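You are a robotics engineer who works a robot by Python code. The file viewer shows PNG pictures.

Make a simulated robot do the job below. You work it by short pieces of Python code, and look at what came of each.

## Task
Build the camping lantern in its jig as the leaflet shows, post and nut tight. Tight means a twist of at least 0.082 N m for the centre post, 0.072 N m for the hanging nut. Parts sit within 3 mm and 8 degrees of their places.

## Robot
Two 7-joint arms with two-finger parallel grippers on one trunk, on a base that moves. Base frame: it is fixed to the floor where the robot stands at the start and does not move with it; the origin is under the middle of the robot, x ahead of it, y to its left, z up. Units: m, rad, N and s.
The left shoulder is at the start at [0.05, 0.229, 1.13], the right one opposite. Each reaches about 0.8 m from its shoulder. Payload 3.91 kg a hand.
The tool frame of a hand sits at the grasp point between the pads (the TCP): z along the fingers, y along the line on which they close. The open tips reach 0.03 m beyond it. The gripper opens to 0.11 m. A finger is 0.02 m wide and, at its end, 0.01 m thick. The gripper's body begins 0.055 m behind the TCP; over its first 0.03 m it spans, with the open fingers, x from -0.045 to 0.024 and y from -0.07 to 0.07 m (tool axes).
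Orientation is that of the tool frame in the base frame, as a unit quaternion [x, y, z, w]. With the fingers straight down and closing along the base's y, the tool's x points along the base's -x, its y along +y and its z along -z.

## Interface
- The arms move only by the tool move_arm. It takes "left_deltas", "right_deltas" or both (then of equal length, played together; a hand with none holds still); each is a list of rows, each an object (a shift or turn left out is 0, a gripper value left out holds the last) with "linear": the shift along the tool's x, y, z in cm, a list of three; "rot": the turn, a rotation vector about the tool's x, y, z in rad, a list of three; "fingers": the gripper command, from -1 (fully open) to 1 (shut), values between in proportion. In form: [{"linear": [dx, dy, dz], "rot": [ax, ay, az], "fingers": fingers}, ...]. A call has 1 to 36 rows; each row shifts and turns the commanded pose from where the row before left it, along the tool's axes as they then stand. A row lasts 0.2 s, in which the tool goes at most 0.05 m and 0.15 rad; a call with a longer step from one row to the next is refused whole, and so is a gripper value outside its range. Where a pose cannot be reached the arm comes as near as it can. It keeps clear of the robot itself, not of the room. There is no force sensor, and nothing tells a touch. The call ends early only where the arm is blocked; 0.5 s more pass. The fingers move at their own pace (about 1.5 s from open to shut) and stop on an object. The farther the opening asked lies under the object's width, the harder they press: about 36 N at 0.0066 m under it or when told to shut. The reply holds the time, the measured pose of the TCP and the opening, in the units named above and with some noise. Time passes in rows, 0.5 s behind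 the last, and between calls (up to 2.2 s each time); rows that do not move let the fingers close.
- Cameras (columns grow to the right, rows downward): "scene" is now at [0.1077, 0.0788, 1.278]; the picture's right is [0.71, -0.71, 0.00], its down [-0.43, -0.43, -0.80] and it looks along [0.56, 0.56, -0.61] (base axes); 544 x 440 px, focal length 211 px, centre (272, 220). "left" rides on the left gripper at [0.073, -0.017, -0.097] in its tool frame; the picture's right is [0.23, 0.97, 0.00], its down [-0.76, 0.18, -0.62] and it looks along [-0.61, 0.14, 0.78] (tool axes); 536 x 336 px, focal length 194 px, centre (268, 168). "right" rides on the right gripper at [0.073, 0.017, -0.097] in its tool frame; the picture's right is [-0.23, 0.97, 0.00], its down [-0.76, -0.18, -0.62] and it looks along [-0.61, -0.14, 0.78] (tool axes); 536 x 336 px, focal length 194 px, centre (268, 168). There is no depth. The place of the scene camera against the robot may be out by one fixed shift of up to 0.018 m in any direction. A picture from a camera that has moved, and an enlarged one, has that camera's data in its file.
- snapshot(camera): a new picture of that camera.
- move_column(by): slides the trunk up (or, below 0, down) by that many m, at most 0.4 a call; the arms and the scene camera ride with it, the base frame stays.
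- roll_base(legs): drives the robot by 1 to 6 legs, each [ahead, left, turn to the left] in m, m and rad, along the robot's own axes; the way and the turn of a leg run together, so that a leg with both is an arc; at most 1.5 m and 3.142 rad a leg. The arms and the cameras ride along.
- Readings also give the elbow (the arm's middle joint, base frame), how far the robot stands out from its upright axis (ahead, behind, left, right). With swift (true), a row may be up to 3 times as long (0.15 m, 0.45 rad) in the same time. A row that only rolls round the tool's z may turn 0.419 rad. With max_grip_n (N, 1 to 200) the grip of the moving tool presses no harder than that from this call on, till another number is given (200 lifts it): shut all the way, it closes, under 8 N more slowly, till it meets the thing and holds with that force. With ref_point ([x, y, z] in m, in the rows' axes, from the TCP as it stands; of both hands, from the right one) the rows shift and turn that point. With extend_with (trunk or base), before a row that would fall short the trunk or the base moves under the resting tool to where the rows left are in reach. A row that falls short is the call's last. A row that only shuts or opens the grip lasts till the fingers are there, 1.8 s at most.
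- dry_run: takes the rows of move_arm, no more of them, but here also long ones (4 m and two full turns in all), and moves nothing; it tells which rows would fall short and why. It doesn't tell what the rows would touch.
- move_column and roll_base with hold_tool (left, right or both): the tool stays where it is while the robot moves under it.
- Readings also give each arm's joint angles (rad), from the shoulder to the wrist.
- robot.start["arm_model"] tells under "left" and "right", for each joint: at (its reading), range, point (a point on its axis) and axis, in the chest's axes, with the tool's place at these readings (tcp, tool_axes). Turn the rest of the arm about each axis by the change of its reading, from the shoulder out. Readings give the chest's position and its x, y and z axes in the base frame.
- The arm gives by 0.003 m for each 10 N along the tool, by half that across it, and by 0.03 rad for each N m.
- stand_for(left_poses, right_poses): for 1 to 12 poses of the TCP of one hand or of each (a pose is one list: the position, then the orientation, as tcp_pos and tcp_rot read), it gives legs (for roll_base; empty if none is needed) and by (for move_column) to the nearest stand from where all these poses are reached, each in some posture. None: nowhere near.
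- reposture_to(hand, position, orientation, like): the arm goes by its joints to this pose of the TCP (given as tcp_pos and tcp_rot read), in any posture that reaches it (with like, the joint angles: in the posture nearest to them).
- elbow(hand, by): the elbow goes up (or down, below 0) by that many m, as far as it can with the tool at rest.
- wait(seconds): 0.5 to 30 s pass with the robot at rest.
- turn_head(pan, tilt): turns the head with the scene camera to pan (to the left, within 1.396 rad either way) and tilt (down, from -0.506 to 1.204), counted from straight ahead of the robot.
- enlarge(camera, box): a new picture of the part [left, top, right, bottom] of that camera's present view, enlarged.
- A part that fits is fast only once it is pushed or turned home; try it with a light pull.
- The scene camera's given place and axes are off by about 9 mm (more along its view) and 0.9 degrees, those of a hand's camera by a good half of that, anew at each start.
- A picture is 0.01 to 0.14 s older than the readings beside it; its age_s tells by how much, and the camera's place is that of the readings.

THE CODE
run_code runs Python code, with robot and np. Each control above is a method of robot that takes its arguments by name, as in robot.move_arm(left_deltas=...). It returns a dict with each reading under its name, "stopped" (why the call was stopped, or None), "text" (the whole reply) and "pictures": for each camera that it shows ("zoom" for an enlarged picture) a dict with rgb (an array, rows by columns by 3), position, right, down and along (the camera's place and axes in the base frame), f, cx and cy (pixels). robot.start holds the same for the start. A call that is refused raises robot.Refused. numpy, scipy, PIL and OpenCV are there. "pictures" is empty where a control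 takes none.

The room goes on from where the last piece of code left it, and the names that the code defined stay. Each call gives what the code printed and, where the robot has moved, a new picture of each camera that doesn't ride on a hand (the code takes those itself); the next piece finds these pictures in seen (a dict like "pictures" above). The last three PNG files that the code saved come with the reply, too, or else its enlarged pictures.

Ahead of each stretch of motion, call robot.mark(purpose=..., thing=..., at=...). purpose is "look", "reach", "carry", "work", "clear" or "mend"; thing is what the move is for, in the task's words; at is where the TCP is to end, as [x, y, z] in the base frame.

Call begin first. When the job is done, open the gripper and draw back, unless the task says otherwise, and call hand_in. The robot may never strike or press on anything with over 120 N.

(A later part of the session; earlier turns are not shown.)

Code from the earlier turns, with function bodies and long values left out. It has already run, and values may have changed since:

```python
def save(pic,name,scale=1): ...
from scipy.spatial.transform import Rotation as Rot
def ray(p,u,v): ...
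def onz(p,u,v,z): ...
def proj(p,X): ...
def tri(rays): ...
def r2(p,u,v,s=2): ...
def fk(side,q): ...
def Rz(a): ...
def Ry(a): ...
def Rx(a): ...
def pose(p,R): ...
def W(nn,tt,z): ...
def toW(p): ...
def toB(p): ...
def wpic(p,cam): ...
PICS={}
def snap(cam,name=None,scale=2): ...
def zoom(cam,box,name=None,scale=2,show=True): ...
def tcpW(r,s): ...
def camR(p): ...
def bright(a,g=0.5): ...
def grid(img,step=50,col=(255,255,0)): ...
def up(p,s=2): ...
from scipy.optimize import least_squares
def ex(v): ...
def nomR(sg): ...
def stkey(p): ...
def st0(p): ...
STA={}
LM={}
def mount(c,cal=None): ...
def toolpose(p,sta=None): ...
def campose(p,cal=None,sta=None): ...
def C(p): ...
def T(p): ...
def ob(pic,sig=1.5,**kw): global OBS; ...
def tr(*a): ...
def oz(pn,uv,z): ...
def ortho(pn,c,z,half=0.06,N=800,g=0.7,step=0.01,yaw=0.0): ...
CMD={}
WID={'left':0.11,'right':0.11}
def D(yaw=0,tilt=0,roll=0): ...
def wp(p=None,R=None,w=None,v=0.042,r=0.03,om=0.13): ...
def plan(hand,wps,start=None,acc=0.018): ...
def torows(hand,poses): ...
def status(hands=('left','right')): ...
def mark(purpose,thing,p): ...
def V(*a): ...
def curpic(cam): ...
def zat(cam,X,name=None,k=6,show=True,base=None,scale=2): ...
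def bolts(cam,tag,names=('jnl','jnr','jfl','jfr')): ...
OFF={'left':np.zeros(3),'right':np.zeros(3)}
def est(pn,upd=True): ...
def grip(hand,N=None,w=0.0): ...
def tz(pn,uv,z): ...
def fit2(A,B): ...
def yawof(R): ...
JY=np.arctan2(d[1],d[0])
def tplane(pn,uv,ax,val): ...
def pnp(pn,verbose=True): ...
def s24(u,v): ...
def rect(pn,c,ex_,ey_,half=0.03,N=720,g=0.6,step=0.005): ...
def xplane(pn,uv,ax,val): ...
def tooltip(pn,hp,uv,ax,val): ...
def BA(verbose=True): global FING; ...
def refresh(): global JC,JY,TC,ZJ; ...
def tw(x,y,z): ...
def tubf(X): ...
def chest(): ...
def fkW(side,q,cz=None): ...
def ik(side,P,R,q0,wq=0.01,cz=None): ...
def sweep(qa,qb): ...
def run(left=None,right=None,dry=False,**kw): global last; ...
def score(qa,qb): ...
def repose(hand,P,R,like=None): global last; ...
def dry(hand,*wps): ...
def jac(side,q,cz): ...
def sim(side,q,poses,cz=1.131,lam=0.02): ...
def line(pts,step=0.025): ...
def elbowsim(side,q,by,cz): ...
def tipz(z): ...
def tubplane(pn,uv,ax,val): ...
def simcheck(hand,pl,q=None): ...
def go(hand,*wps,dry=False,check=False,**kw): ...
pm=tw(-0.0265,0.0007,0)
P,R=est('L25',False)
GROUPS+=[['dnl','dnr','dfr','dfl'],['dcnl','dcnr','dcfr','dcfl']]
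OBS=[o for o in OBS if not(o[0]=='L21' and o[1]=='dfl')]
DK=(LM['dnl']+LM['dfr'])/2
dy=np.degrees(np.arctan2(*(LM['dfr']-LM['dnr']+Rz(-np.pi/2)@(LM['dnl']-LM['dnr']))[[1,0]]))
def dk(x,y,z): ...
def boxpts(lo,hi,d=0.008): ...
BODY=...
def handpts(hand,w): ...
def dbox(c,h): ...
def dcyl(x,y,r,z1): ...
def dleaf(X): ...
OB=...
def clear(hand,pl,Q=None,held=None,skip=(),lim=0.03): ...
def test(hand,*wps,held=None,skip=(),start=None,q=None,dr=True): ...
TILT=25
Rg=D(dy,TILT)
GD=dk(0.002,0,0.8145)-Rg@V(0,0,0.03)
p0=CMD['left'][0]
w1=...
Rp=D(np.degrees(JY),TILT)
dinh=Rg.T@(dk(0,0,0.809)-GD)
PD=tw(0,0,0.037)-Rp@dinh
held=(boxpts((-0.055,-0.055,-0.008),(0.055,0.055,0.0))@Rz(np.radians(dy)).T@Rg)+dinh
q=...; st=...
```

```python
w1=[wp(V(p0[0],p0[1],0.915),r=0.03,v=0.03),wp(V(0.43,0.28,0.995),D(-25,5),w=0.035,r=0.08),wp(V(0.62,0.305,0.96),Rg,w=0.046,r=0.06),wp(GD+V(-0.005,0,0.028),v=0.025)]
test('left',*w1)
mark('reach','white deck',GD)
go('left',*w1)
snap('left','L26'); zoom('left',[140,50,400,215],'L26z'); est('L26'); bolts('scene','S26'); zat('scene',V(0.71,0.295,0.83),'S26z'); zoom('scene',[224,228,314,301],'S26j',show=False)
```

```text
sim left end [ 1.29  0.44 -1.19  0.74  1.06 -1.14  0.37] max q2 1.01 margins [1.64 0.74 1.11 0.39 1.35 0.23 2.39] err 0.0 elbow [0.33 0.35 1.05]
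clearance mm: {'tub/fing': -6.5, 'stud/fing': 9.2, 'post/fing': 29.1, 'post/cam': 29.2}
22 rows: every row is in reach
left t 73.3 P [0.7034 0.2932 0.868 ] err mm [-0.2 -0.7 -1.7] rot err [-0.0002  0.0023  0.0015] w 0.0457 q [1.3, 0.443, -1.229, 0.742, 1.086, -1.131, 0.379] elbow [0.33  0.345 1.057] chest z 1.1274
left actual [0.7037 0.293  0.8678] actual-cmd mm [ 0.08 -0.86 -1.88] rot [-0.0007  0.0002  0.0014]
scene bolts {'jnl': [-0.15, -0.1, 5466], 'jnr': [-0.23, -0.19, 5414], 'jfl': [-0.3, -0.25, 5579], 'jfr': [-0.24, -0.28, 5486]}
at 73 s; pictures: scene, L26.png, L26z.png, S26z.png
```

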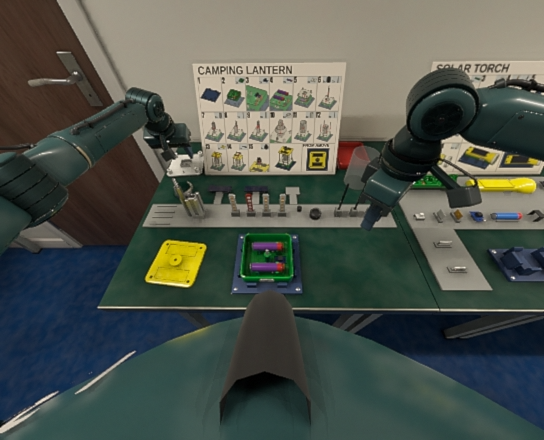

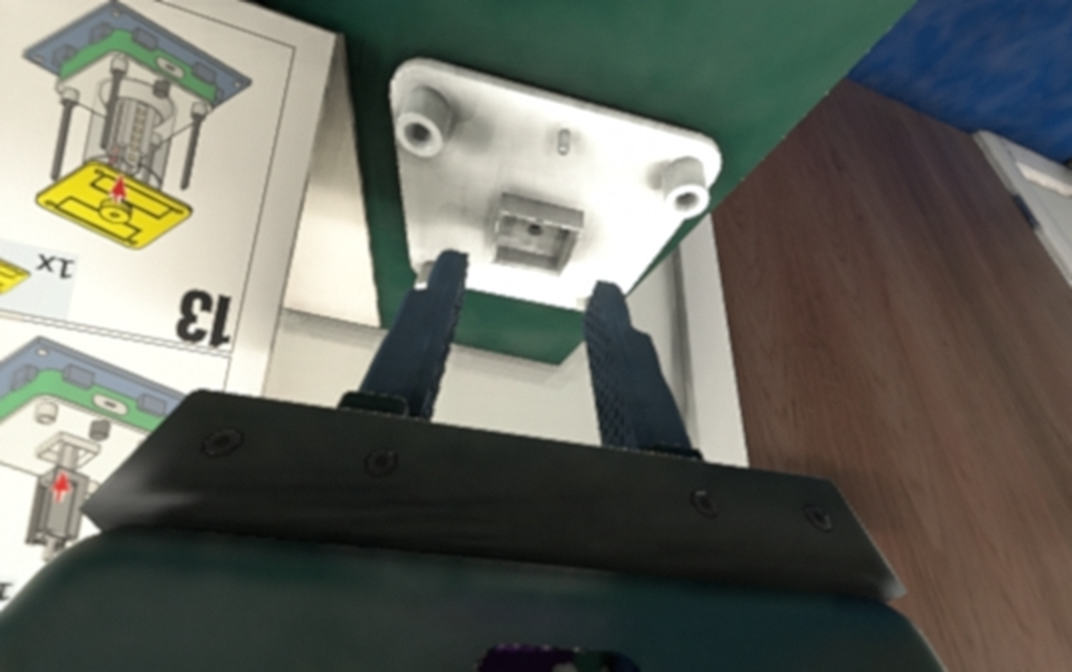

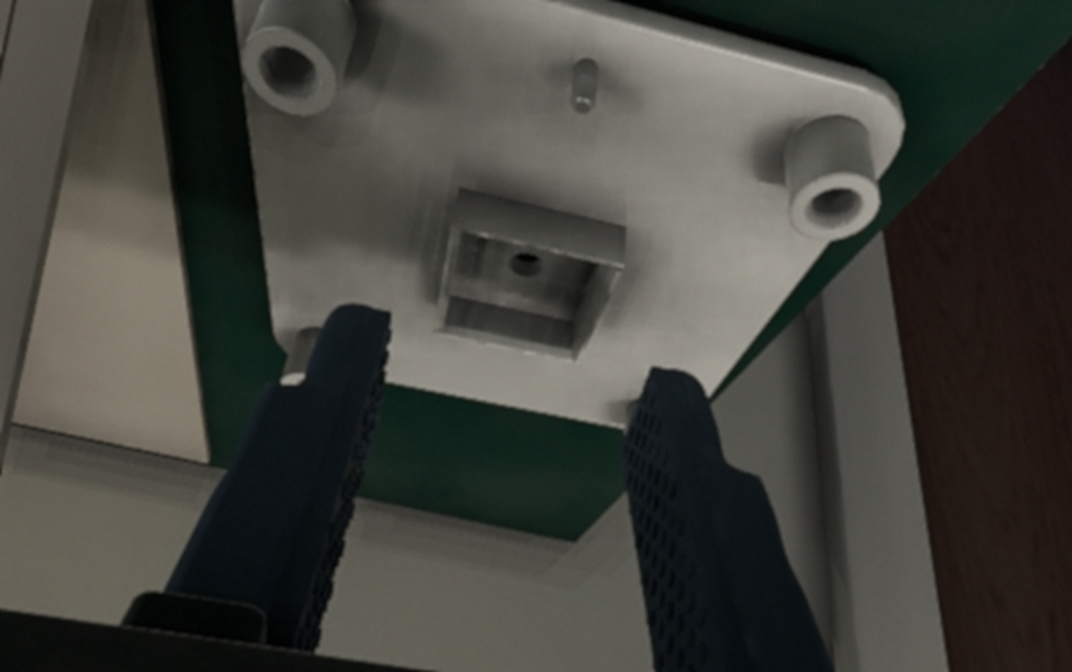

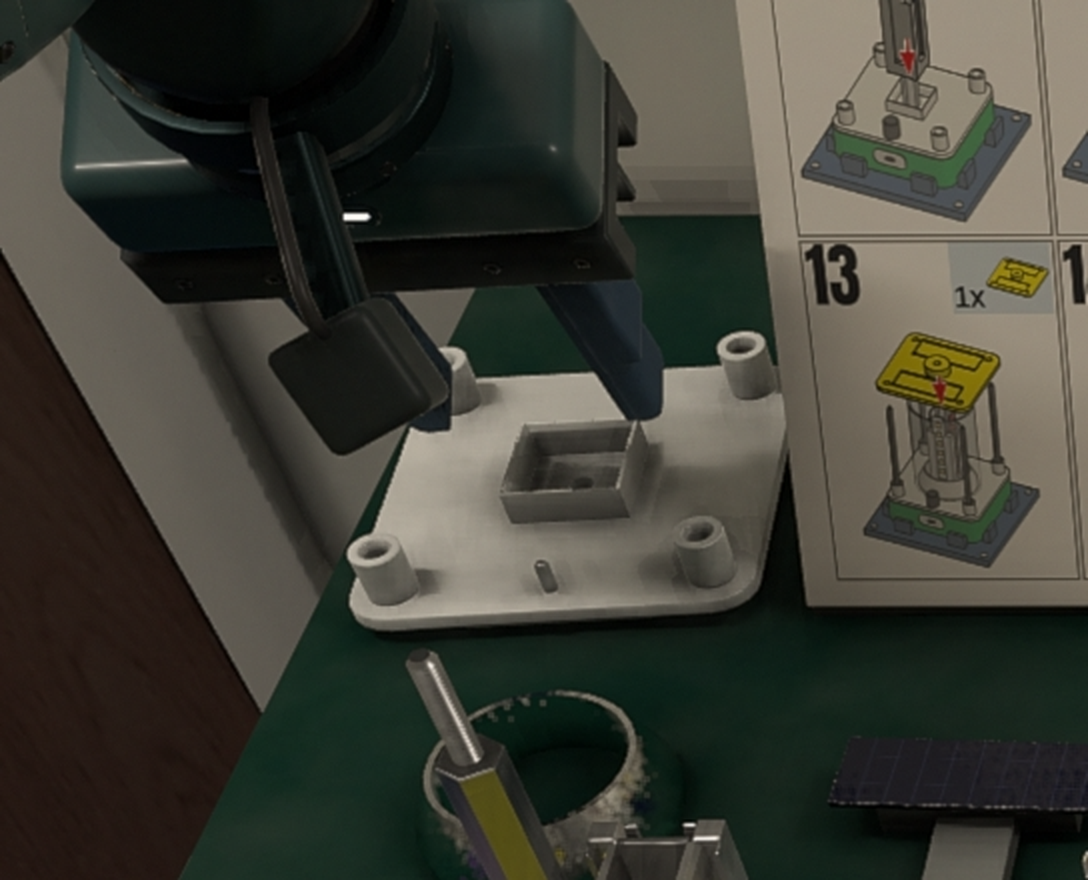

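```python
ob('L26z',2,dnr=(288,71),dnl=(834,206),dpin=(583,104),dcnl=(625,265),dcnr=(453,224),dcfl=(576,358),dcfr=(437,329),dhole=(525,263))
ob('S26z',1.5,dnl=(373,549),dnr=(699,531),dfr=(742,345),dpin=(541,565),dcnl=(499,493),dcnr=(622,487),dcfr=(641,420),dcfl=(522,423),dhole=(584,483))
ob('L21d',2,dhole=(625,348))
BA(False); refresh(); P,R=est('L26')
DK=(LM['dnl']+LM['dfr'])/2; dy=np.degrees(np.arctan2(*(LM['dfr']-LM['dnr']+Rz(-np.pi/2)@(LM['dnl']-LM['dnr']))[[1,0]])); print(DK,dy,LM['dhole'],LM['dcnl'],LM['dpin'])
Rg=D(dy-0.08,TILT); GD=dk(0.002,0,LM['dhole'][2]+0.0058)-Rg@V(0,0,0.03); print(GD)
go('left',wp(GD-OFF['left']*0.8,Rg,w=0.042,v=0.01))
grip('left',30)
snap('left','L27'); zoom('left',[120,50,400,225],'L27z'); save(PICS['S26j'],'S26j.png',2)
```

```text
JC [0.3551 0.0138 0.809 ] -0.48 TC [0.3556 0.0133 0.809 ]
left actual [0.7034 0.2932 0.8686] actual-cmd mm [-0.15 -0.73 -1.1 ] rot [-0.0007  0.0002  0.0013]
[0.7195 0.2946 0.8222] 4.522961871536049 [0.7203 0.2942 0.8078] [0.7027 0.3099 0.8178] [0.6738 0.2912 0.8164]
[0.7089 0.2938 0.8408]
left t 74.3 P [0.7079 0.2923 0.841 ] err mm [-1.1 -2.1 -0.7] rot err [-0.0005 -0.002   0.0008] w 0.0417 q [1.272, 0.384, -1.22, 0.621, 1.086, -1.063, 0.323] elbow [0.333 0.328 1.046] chest z 1.1274
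left t 75.1 P [0.7079 0.2922 0.8411] err mm [-1.1 -2.1 -0.6] rot err [-0.0005 -0.002   0.0008] w 0.0323 q [1.272, 0.384, -1.22, 0.623, 1.084, -1.063, 0.325] elbow [0.333 0.328 1.046] chest z 1.1274
at 75 s; pictures: scene, L27.png, L27z.png, S26j.png
```

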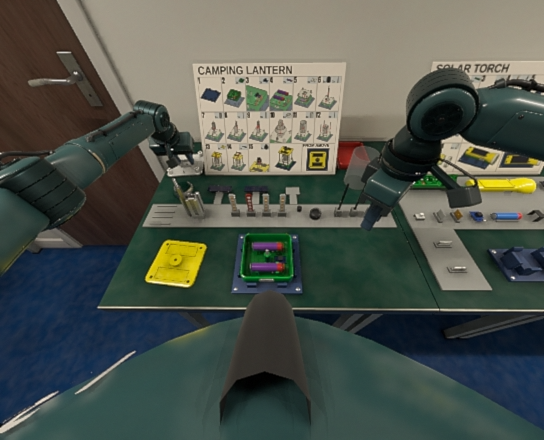

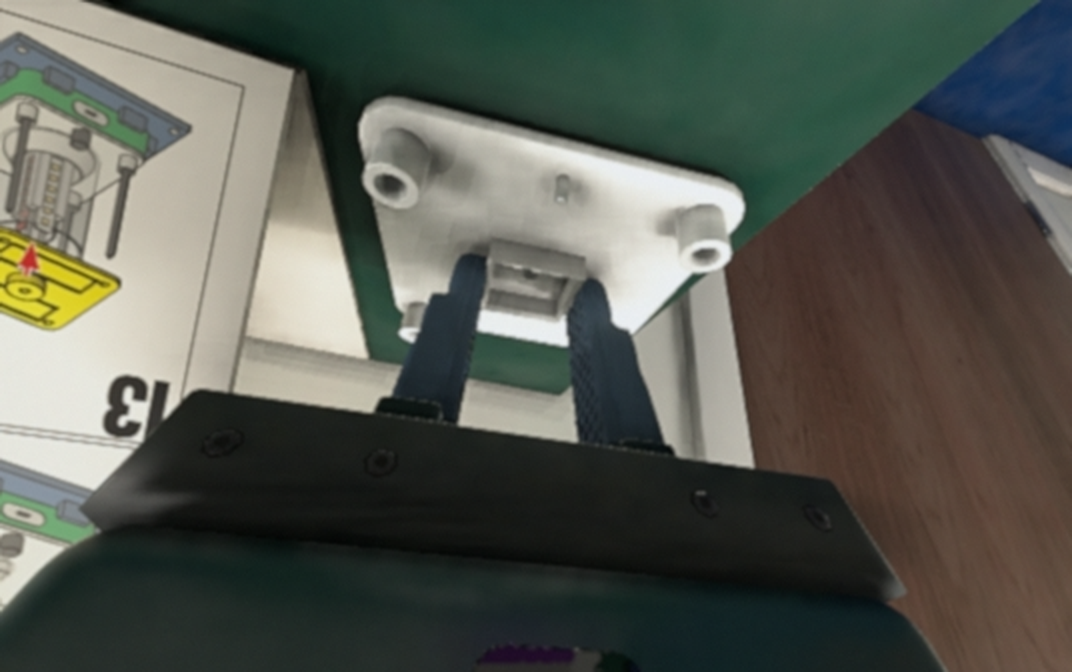

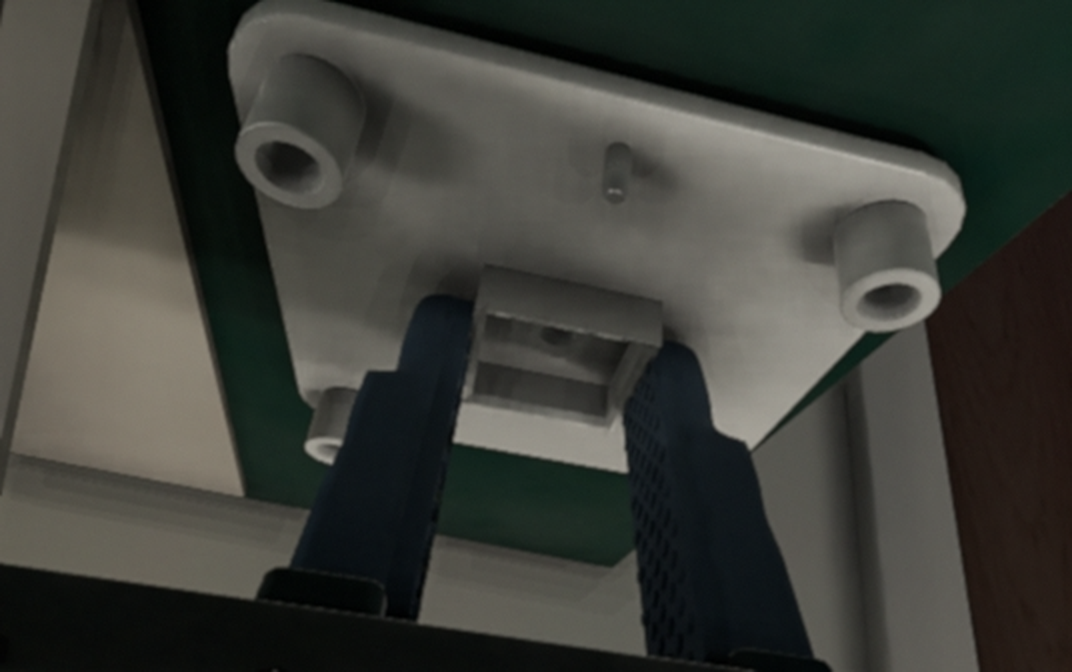

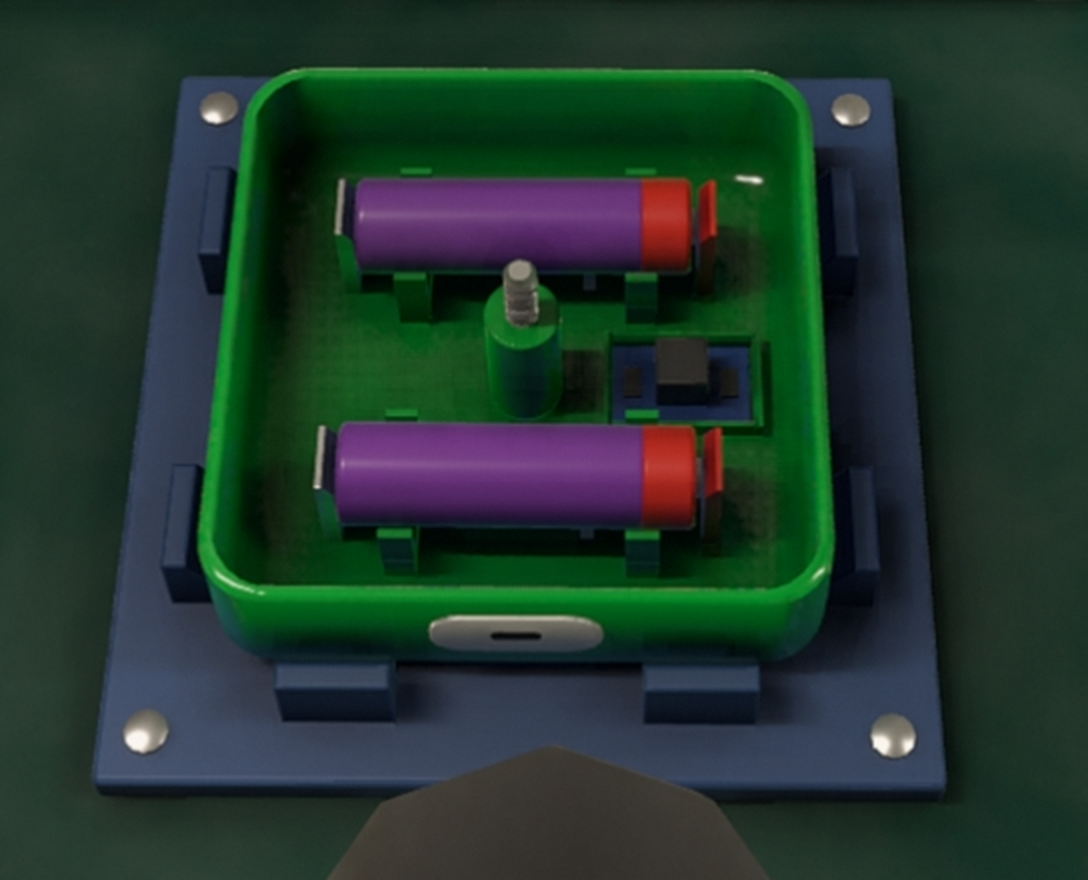

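```python
def fitpose(views,model,p0,R0,sp=0.003,sr=0.02):
    "views: list of (camera dict, {name:(u,v)}) in 2x px; returns object pose"
    def res(x):
        R=ex(x[3:])@R0;e=[]
        for c,pts in views:
            for k,uv in pts.items():
                X=p0+x[:3]+R@V(*model[k]); z=(X-c['position'])@c['along']; e+=list((proj(c,X)-V(*uv)/2)/np.hypot(0.8,0.00012*c['f']/z))
        return np.concatenate([e,x[:3]/sp,x[3:]/sr])
    s=least_squares(res,np.zeros(6),x_scale=0.001); print('fit max res',np.abs(s.fun[:-6]).max().round(1),'shift',(s.x[:3]*1000).round(2),'rot',s.x[3:].round(4))
    return p0+s.x[:3],ex(s.x[3:])@R0
Rd=Rz(np.radians(dy)); D0=V(0.7199,0.2944,0.8082)
DM={k:Rd.T@(LM[k]-D0) for k in ['dnl','dnr','dfr','dpin','dcnl','dcnr','dcfr','dcfl','dhole']}; print({k:(v*1000).round(1) for k,v in DM.items()})
P,R=toolpose(PICS['L27'])
pts=dict(dnr=(289,165),dnl=(890,299),dpin=(615,193),dcnl=(660,342),dcnr=(478,306),dcfl=(610,429))
dp,dR=fitpose([(T('L27z'),pts)],DM,R.T@(D0-P),R.T@Rd,sr=0.008)
st_=oz('S26j',(520,271),ZJ+0.0472); us=oz('S26j',(516,636),ZJ+0.0183); print(st_,us,tubf(st_),tubf(us))
TC=V(st_[0]*0.5+0.5*(us[0]+0.0553),st_[1]*0.5+0.5*(us[1]-0.0004),ZJ); print(TC)
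Rp=Rz(JY)@dR.T; PD=tw(0,0,0.037)-Rp@dp; print(PD)
held=boxpts((-0.055,-0.055,-0.008),(0.055,0.055,0.0))@dR.T+dp
p0=CMD['left'][0]
w2=[wp(p0+V(-0.008,0.004,0.05),v=0.025),wp(V(0.61,0.30,1.0),r=0.06),wp(V(0.42,0.14,1.0),r=0.08),wp(PD+V(0,0,0.06),Rp,r=0.025),wp(PD+V(0,0,0.0185),v=0.015)]
test('left',*w2,held=held)
```

```text
{'dnl': array([-43.6,  43.4,  14. ]), 'dnr': array([-43.6, -43. ,  14. ]), 'dfr': array([ 42.8, -42.9,  14. ]), 'dpin': array([-46.2,   0.5,   8.2]), 'dcnl': array([-15.9,  16.8,   9.6]), 'dcnr': array([-16.2, -16.6,   9.5]), 'dcfr': array([ 15.6, -16.6,   9.6]), 'dcfl': array([16.2, 16.4,  9.6]), 'dhole': array([ 0.3, -0.2, -0.4])}
fit max res 2.1 shift [ 0.81 -1.33  0.24] rot [ 0.0004 -0.0044 -0.0031]
[0.3551 0.0139 0.8562] [0.2997 0.0145 0.8273] [-0.46  0.62 47.2 ] [-55.85   0.77  18.3 ]
[0.3551 0.014  0.809 ]
[0.3441 0.0142 0.8793]
sim left end [ 1.22  0.31 -1.5   2.22  0.85 -1.84  1.76] max q2 0.85 margins [1.59 0.7  1.07 0.25 1.73 0.1  1.24] err 0.0 elbow [0.33 0.3  1.03]
clearance mm: {'leaf/body': 21.6, 'leaf/held': 14.7, 'post/held': 24.3, 'stud/held': -0.5, 'stud/fing': 10.4, 'tub/held': 13.5, 'tub/fing': 23.4}
19 rows: every row is in reach
at 75 s; pictures: scene
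```

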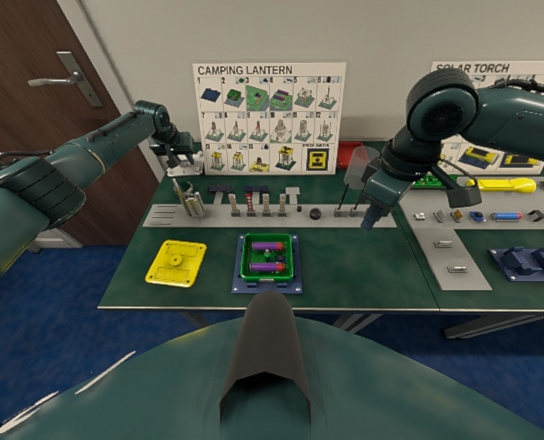

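```python
w2[-1]=wp(PD+V(0,0,0.021),v=0.015)
mark('carry','white deck',PD)
go('left',*w2)
snap('left','L28'); bolts('left','L28'); zoom('left',[120,50,400,225],'L28z'); zat('right',tw(0.0,0,0.045),'R28z',k=3); bolts('right','R28'); bolts('scene','S28'); zat('scene',tw(0.0,0,0.04),'S28z');
```

```text
left t 79.3 P [0.342  0.0155 0.9008] err mm [-2.1  1.2  0.5] rot err [-0.0005 -0.0004  0.0028] w 0.0323 q [1.4, 0.309, -1.644, 2.222, 0.953, -1.71, 1.88] elbow [0.345 0.304 1.08 ] chest z 1.1294
left bolts {'jnl': [-1.25, -0.47, 4988]}
right bolts {'jnr': [0.12, 0.06, 5046], 'jfr': [0.1, 0.23, 5323]}
scene bolts {'jnl': [-0.14, -0.13, 5488], 'jnr': [-0.17, -0.2, 5569]}
at 79 s; pictures: scene, L28z.png, R28z.png, S28z.png
```

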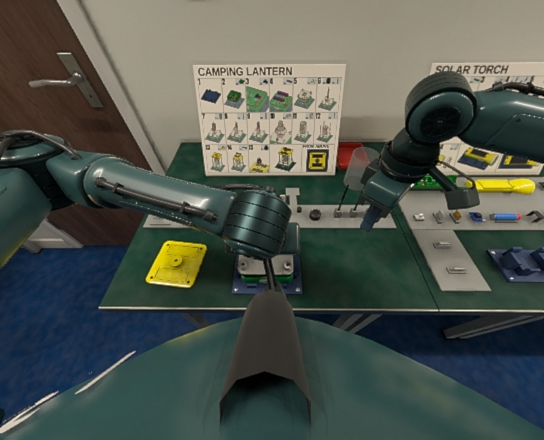

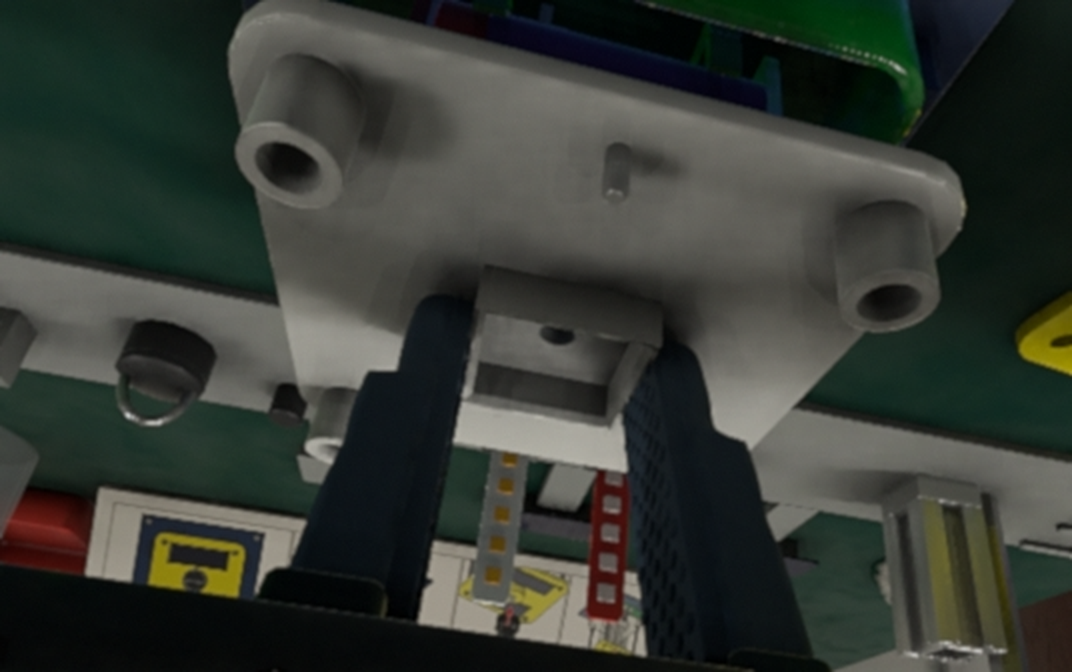

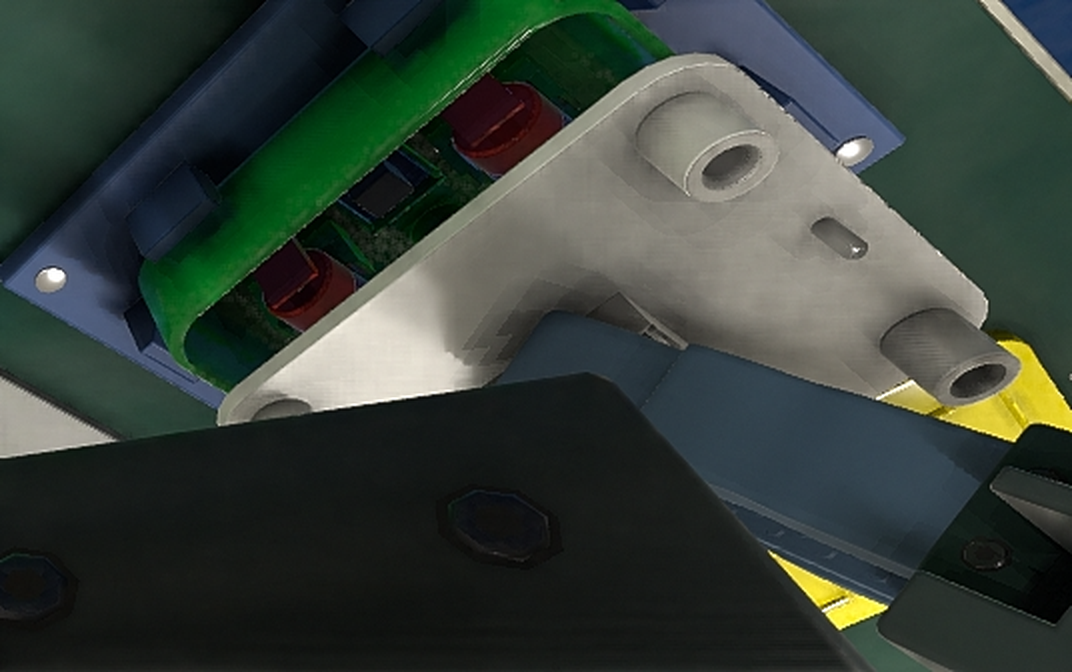

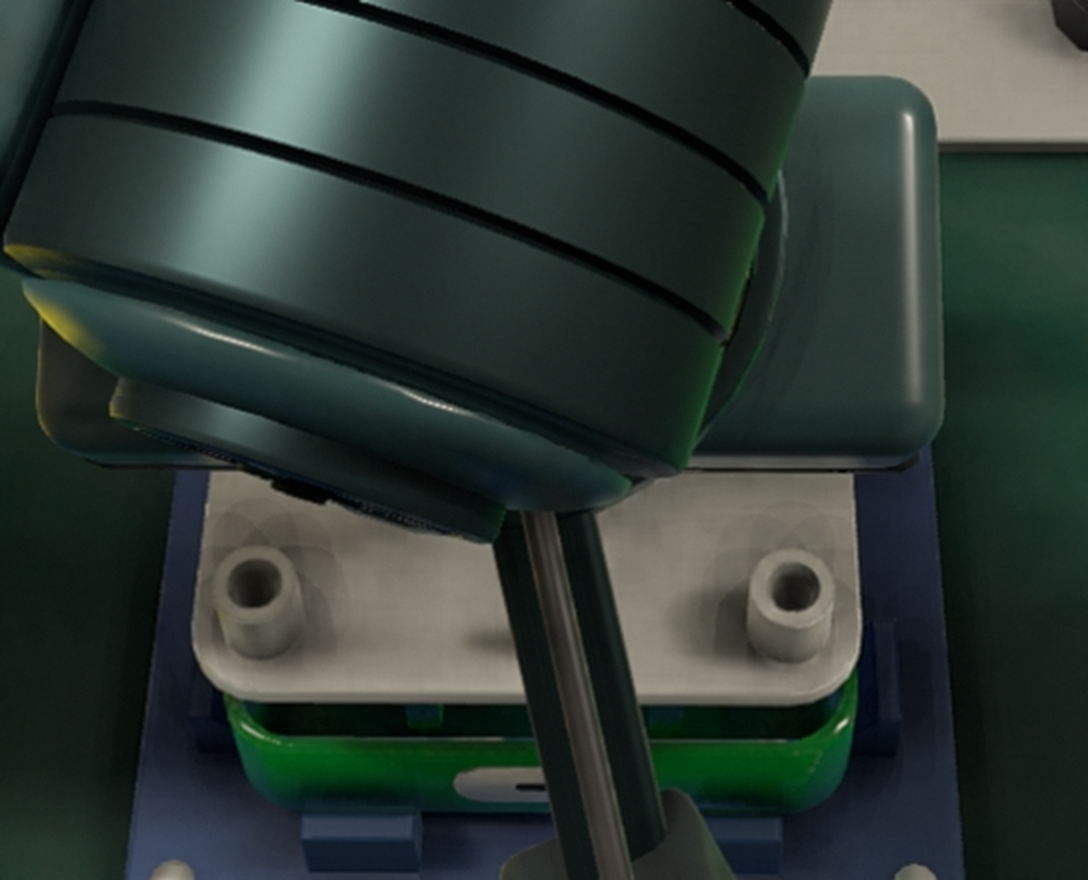

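```python
ob('L28z',2,led3=(493,574),led2=(607,592)); ob('R28z',2,jnl=(854,152))
pnp('L28');pnp('R28z');pnp('S28z'); P,R=est('L28')
print('by hand',tubf(P+R@dp),np.degrees(Rot.from_matrix(Rz(-JY)@R@dR).as_rotvec()))
DM['dnl']=V(-0.0434,0.0432,0.014);DM['dnr']=V(-0.0434,-0.0432,0.014);DM['dfr']=V(0.043,-0.0432,0.014);DM['dfl']=V(0.043,0.0432,0.014);DM['dpin']=V(-0.046,0,0.0082)
views=[(C('S28z'),dict(dnl=(255,582),dnr=(794,586))),(C('R28z'),dict(dnr=(731,166),dnl=(978,381),dpin=(856,249))),(C('L28z'),pts)]
p_,R_=fitpose(views,DM,P+R@dp,R@dR,sr=0.006); print(tubf(p_),np.degrees(Rot.from_matrix(Rz(-JY)@R_).as_rotvec()))
print(tubf(tr('S28z',(255,582),'R28z',(978,381))[0]),tubf(tr('S28z',(794,586),'R28z',(731,166))[0]))
```

```text
pnp ('left', 79.3) 3 pts [ 0.0009  0.      0.0006  0.0002 -0.0001 -0.0004] max res 0.6
pnp ('right', 79.3) 3 pts [-0.0001 -0.0001 -0.     -0.      0.0001 -0.0002] max res 0.3
pnp ('scene', 79.3) 2 pts [ 0.0001  0.0001 -0.      0.0001 -0.0001  0.0001] max res 0.1
left actual [0.3427 0.0157 0.9013] actual-cmd mm [-1.39  1.48  1.04] rot [-0.0011 -0.0031  0.0013]
by hand [-1.3   1.45 59.08] [-0.0637 -0.1772  0.0767]
fit max res 3.0 shift [-0.38  0.04  0.36] rot [ 0.      0.0045 -0.003 ]
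[-1.68  1.48 59.43] [-0.0647  0.0818 -0.0951]
[-44.7   44.12  74.28] [-44.85 -41.72  73.95]
at 79 s; pictures: none, as the robot has not moved
```

```python
p0,R0=CMD['left']; dl=V(0.0015,-0.00135,0)
go('left',wp(p0+dl+V(0,0,-0.004),v=0.004,r=0.002),wp(p0+dl+V(0,0,-0.0135),v=0.003))
snap('left','L29'); bolts('left','L29'); zoom('left',[120,50,400,225],'L29z'); zat('right',tw(0.0,0,0.045),'R29z',k=3); zat('scene',tw(0.0,0,0.04),'S29z');
```

```text
left t 80.8 P [0.3447 0.0128 0.8875] err mm [-1.  -0.1  0.7] rot err [-0.0005 -0.0004  0.0028] w 0.0323 q [1.375, 0.305, -1.672, 2.201, 0.913, -1.689, 1.876] elbow [0.349 0.305 1.069] chest z 1.1294
left bolts {'jnl': [-0.35, -0.69, 5020]}
at 81 s; pictures: scene, L29z.png, R29z.png, S29z.png
```

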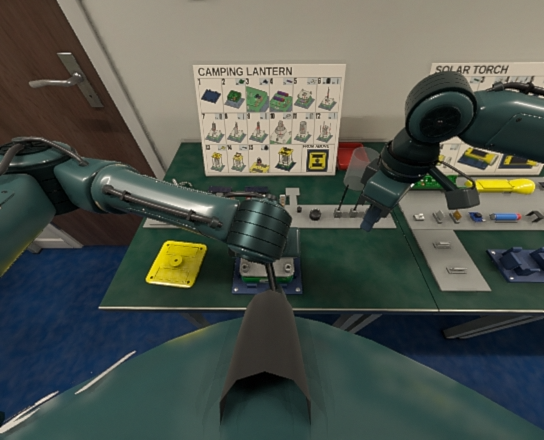

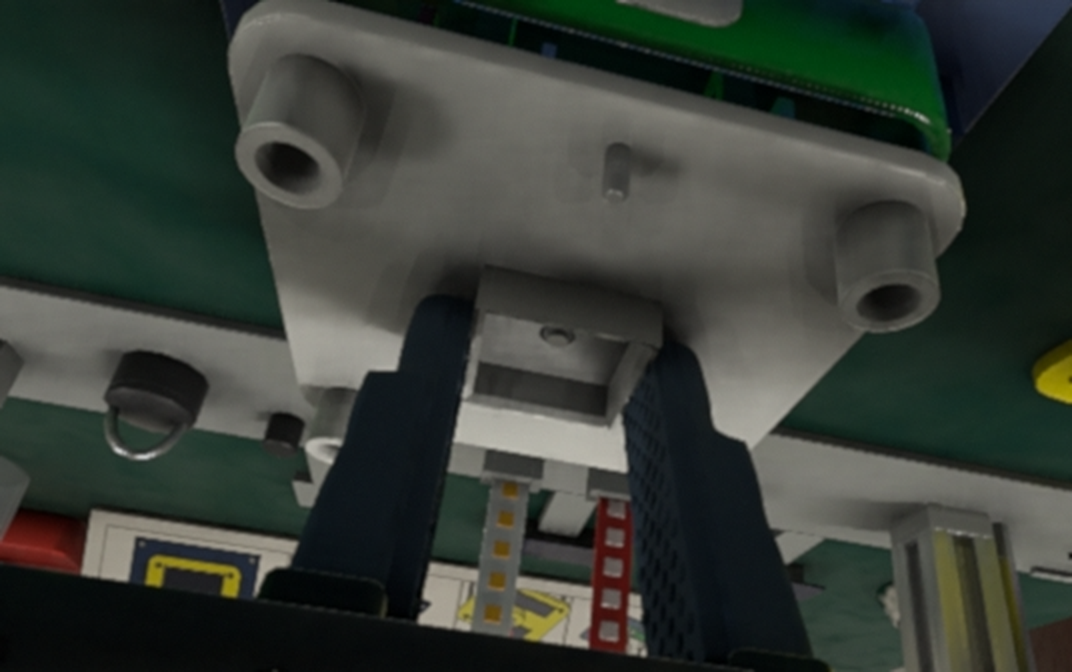

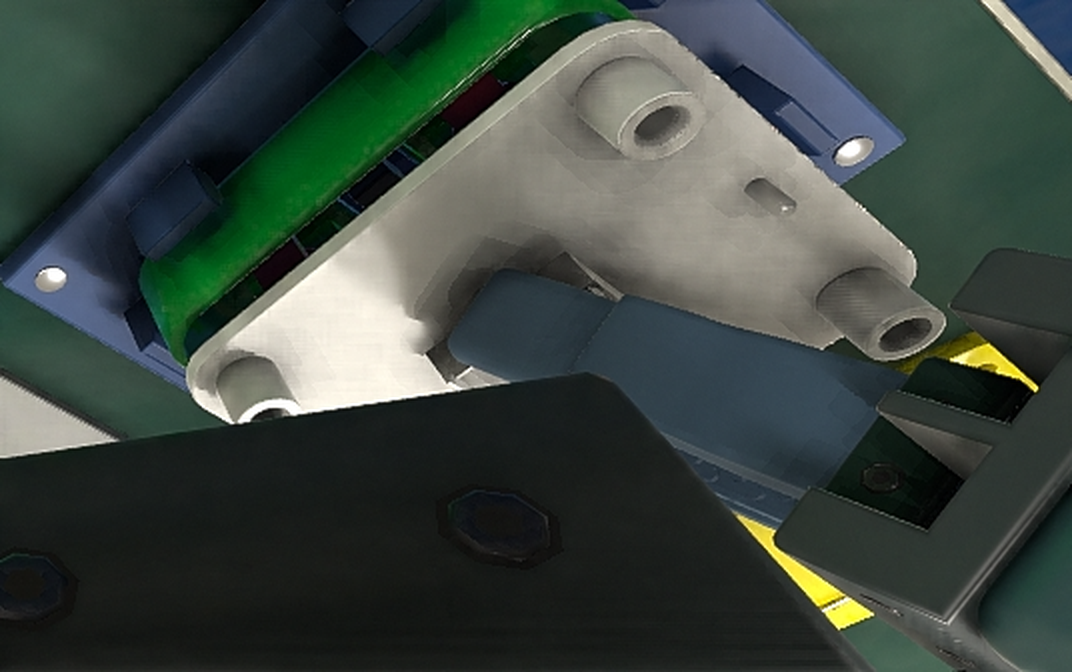

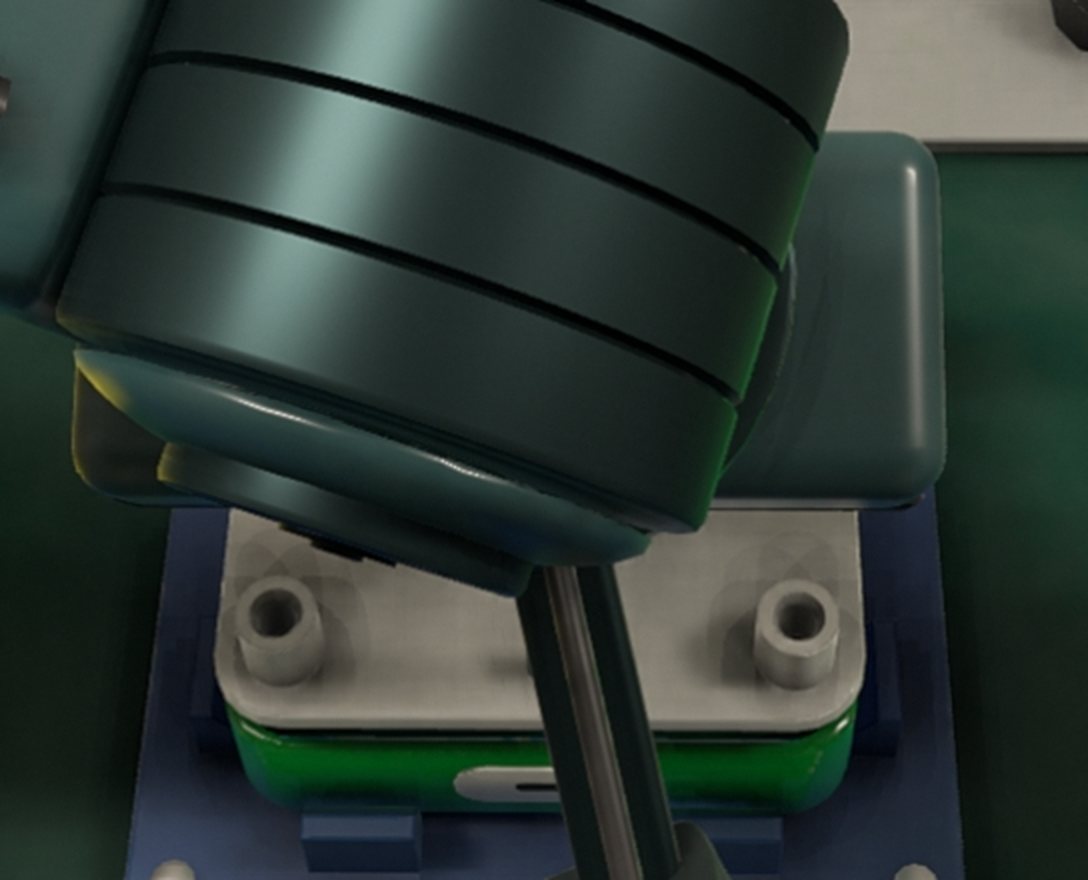

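```python
p0,R0=CMD['left']
go('left',wp(p0+V(0,0,-0.012),v=0.003))
snap('left','L30'); bolts('left','L30'); zoom('left',[120,20,400,195],'L30z'); zat('right',tw(0.0,0,0.045),'R30z',k=3); zat('scene',tw(0.0,0,0.04),'S30z');
STA[stkey(PICS['R30z'])]=STA[stkey(PICS['R28z'])].copy(); STA[stkey(PICS['S30z'])]=STA[stkey(PICS['S28z'])].copy()
```

```text
left t 81.9 P [0.3456 0.0134 0.8763] err mm [-0.1  0.5  1.5] rot err [-0.0009 -0.0023  0.0027] w 0.0323 q [1.354, 0.304, -1.695, 2.187, 0.88, -1.676, 1.876] elbow [0.345 0.305 1.064] chest z 1.1295
left bolts {'jnl': [-0.25, -0.57, 5012]}
at 82 s; pictures: scene, L30z.png, R30z.png, S30z.png
```

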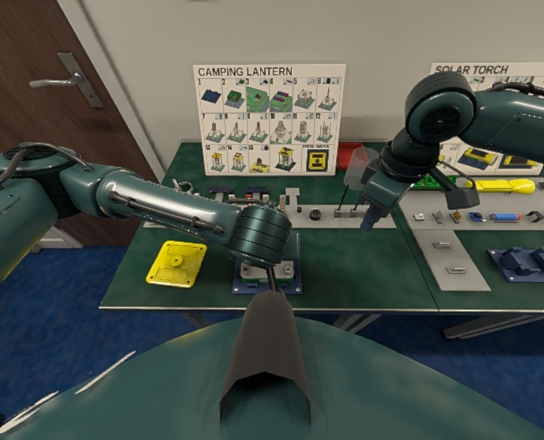

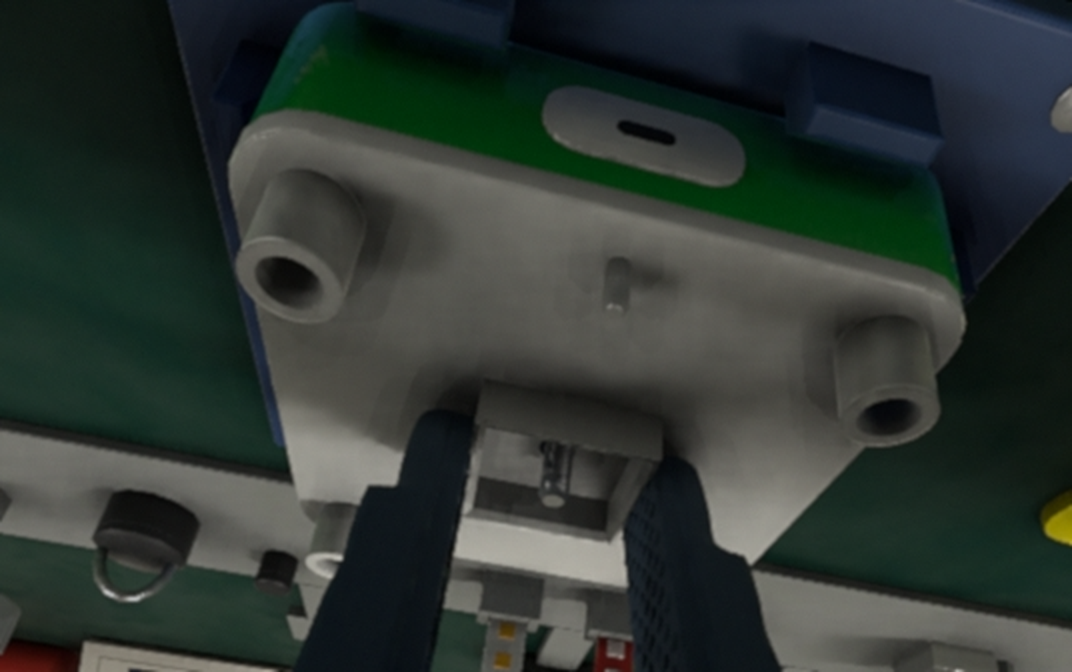

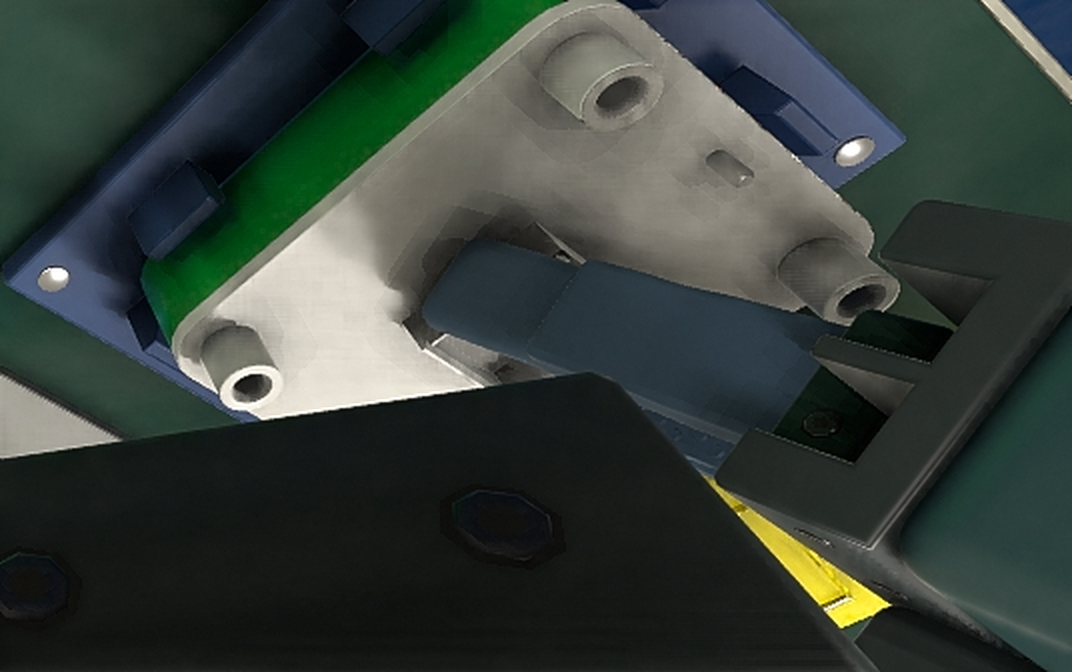

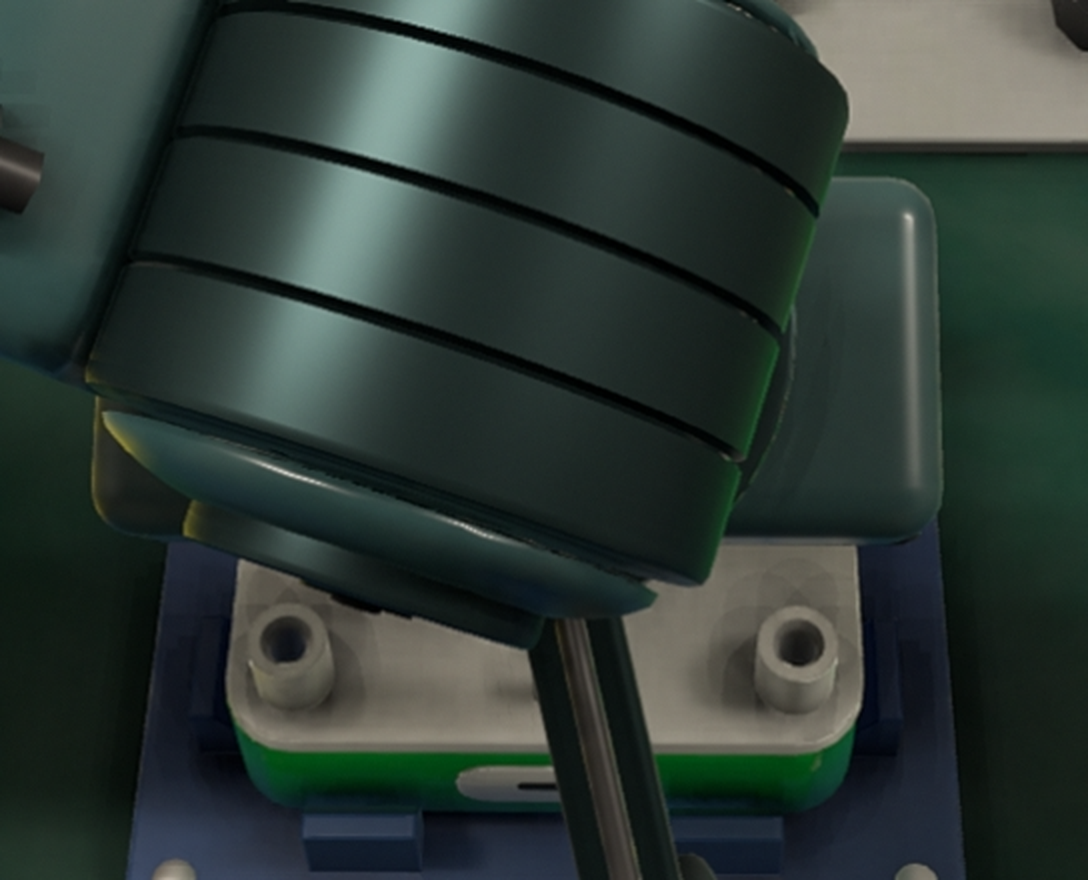

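```python
bolts('right','R30'); ob('R30z',2,jnl=(854,152)); pnp('R30z'); pnp('L30')
views=[(C('S30z'),dict(dnl=(287,639),dnr=(798,643))),(C('R30z'),dict(dnr=(622,95),dnl=(863,297),dfr=(251,386),dpin=(744,178)))]
p_,R_=fitpose(views,DM,tw(0,0,0.036),Rz(JY),sr=0.01); print(tubf(p_),np.degrees(Rot.from_matrix(Rz(-JY)@R_).as_rotvec()))
P,R=est('L30',False); print('by hand',tubf(P+R@dp))
print('rim z from earlier: ',tubplane('S26j',(520,587),0,-0.0523),tubplane('S26j',(520,69),0,0.0545))
save(rect('L30z',tw(-0.0548,0,0.02),Rz(JY)@V(0,-1,0),V(0,0,1),0.03),'a.png')
```

```text
right bolts {'jnl': [-0.04, -0.01, 5298], 'jnr': [0.06, 0.01, 5001], 'jfr': [0.05, 0.18, 5241]}
pnp ('right', 81.9) 4 pts [-0.0001 -0.0002 -0.      0.      0.0001 -0.0002] max res 0.3
pnp ('left', 81.9) 1 pts [ 0.0001  0.0003  0.0003  0.0001  0.     -0.0001] max res 0.1
fit max res 2.3 shift [ 0.13 -0.68 -1.03] rot [-0.0009  0.0028  0.0001]
[ 0.14 -0.68 34.97] [-0.0535  0.1572  0.0043]
left actual [0.345  0.0137 0.8764] actual-cmd mm [-0.63  0.81  1.62] rot [ 0.0004 -0.0028  0.004 ]
by hand [ 0.96 -0.48 34.15]
rim z from earlier:  [-52.3   -0.97  31.94] [54.5   1.71 31.17]
at 82 s; pictures: a.png
```

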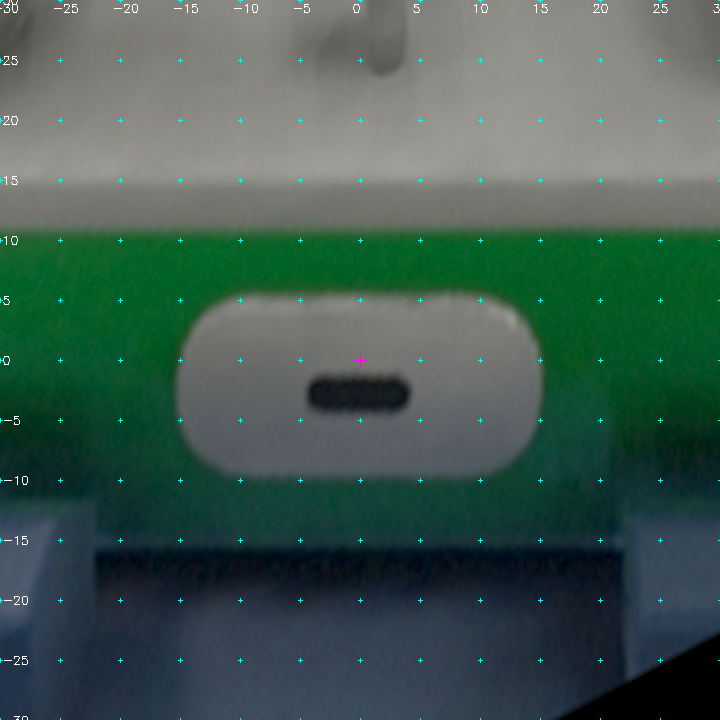

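```python
OB['tub']=dbox((0.355,0.0135,0.825),(0.055,0.055,0.019))
X,e=tr('S26z',(422,657),'l0',(929,548)); print('post tip',X,e)
POST=V(0.4985,0.2295,0)
p0,R0=CMD['left']
mark('clear','white deck',p0+V(-0.01,0,0.05))
grip('left',w=0.041)
w1=[wp(p0+V(-0.005,0,0.05),r=0.03,v=0.03),wp(V(0.45,0.18,0.995),D(22,4),w=0.028,r=0.04),wp(POST+V(0,0,0.978),D(30),w=0.026,v=0.025)]
test('left',*w1)
mark('reach','centre post',POST+V(0,0,0.917))
go('left',*w1)
snap('left','L31'); zat('left',POST+V(0,-0.01,0.885),'L31z',k=3.5); est('L31'); bolts('scene','S31'); zoom('scene',[224,228,314,301],'S31j'); zoom('scene',[155,165,230,226],'S31p')
```

```text
post tip [0.4984 0.2284 0.9333] 0.6
left t 82.4 P [0.3439 0.0133 0.875 ] err mm [-1.7  0.5  0.2] rot err [-0.0013 -0.0042  0.0026] w 0.0406 q [1.353, 0.304, -1.698, 2.19, 0.874, -1.677, 1.881] elbow [0.345 0.305 1.064] chest z 1.1294
sim left end [ 1.49  0.78 -1.34  1.62  1.52 -1.75  1.35] max q2 0.78 margins [1.46 0.71 0.91 0.28 1.34 0.24 1.13] err 0.0 elbow [0.28 0.43 1.12]
clearance mm: {'tub/fing': 3.5, 'stud/fing': 16.3, 'post/fing': 17.1}
11 rows: every row is in reach
left t 85.2 P [0.4977 0.2286 0.9772] err mm [-0.8 -0.9 -0.8] rot err [-0.0001  0.002   0.0002] w 0.0265 q [1.487, 0.777, -1.335, 1.62, 1.518, -1.751, 1.354] elbow [0.283 0.433 1.112] chest z 1.1292
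left actual [0.4976 0.2287 0.9772] actual-cmd mm [-0.9  -0.81 -0.83] rot [ 0.0013 -0.0012  0.0006]
scene bolts {'jnl': [-0.15, -0.16, 5387], 'jnr': [-0.21, -0.09, 5349], 'jfl': [-0.29, -0.1, 5554], 'jfr': [-0.26, -0.24, 5462]}
at 85 s; pictures: scene, L31z.png, S31j.png, S31p.png
```

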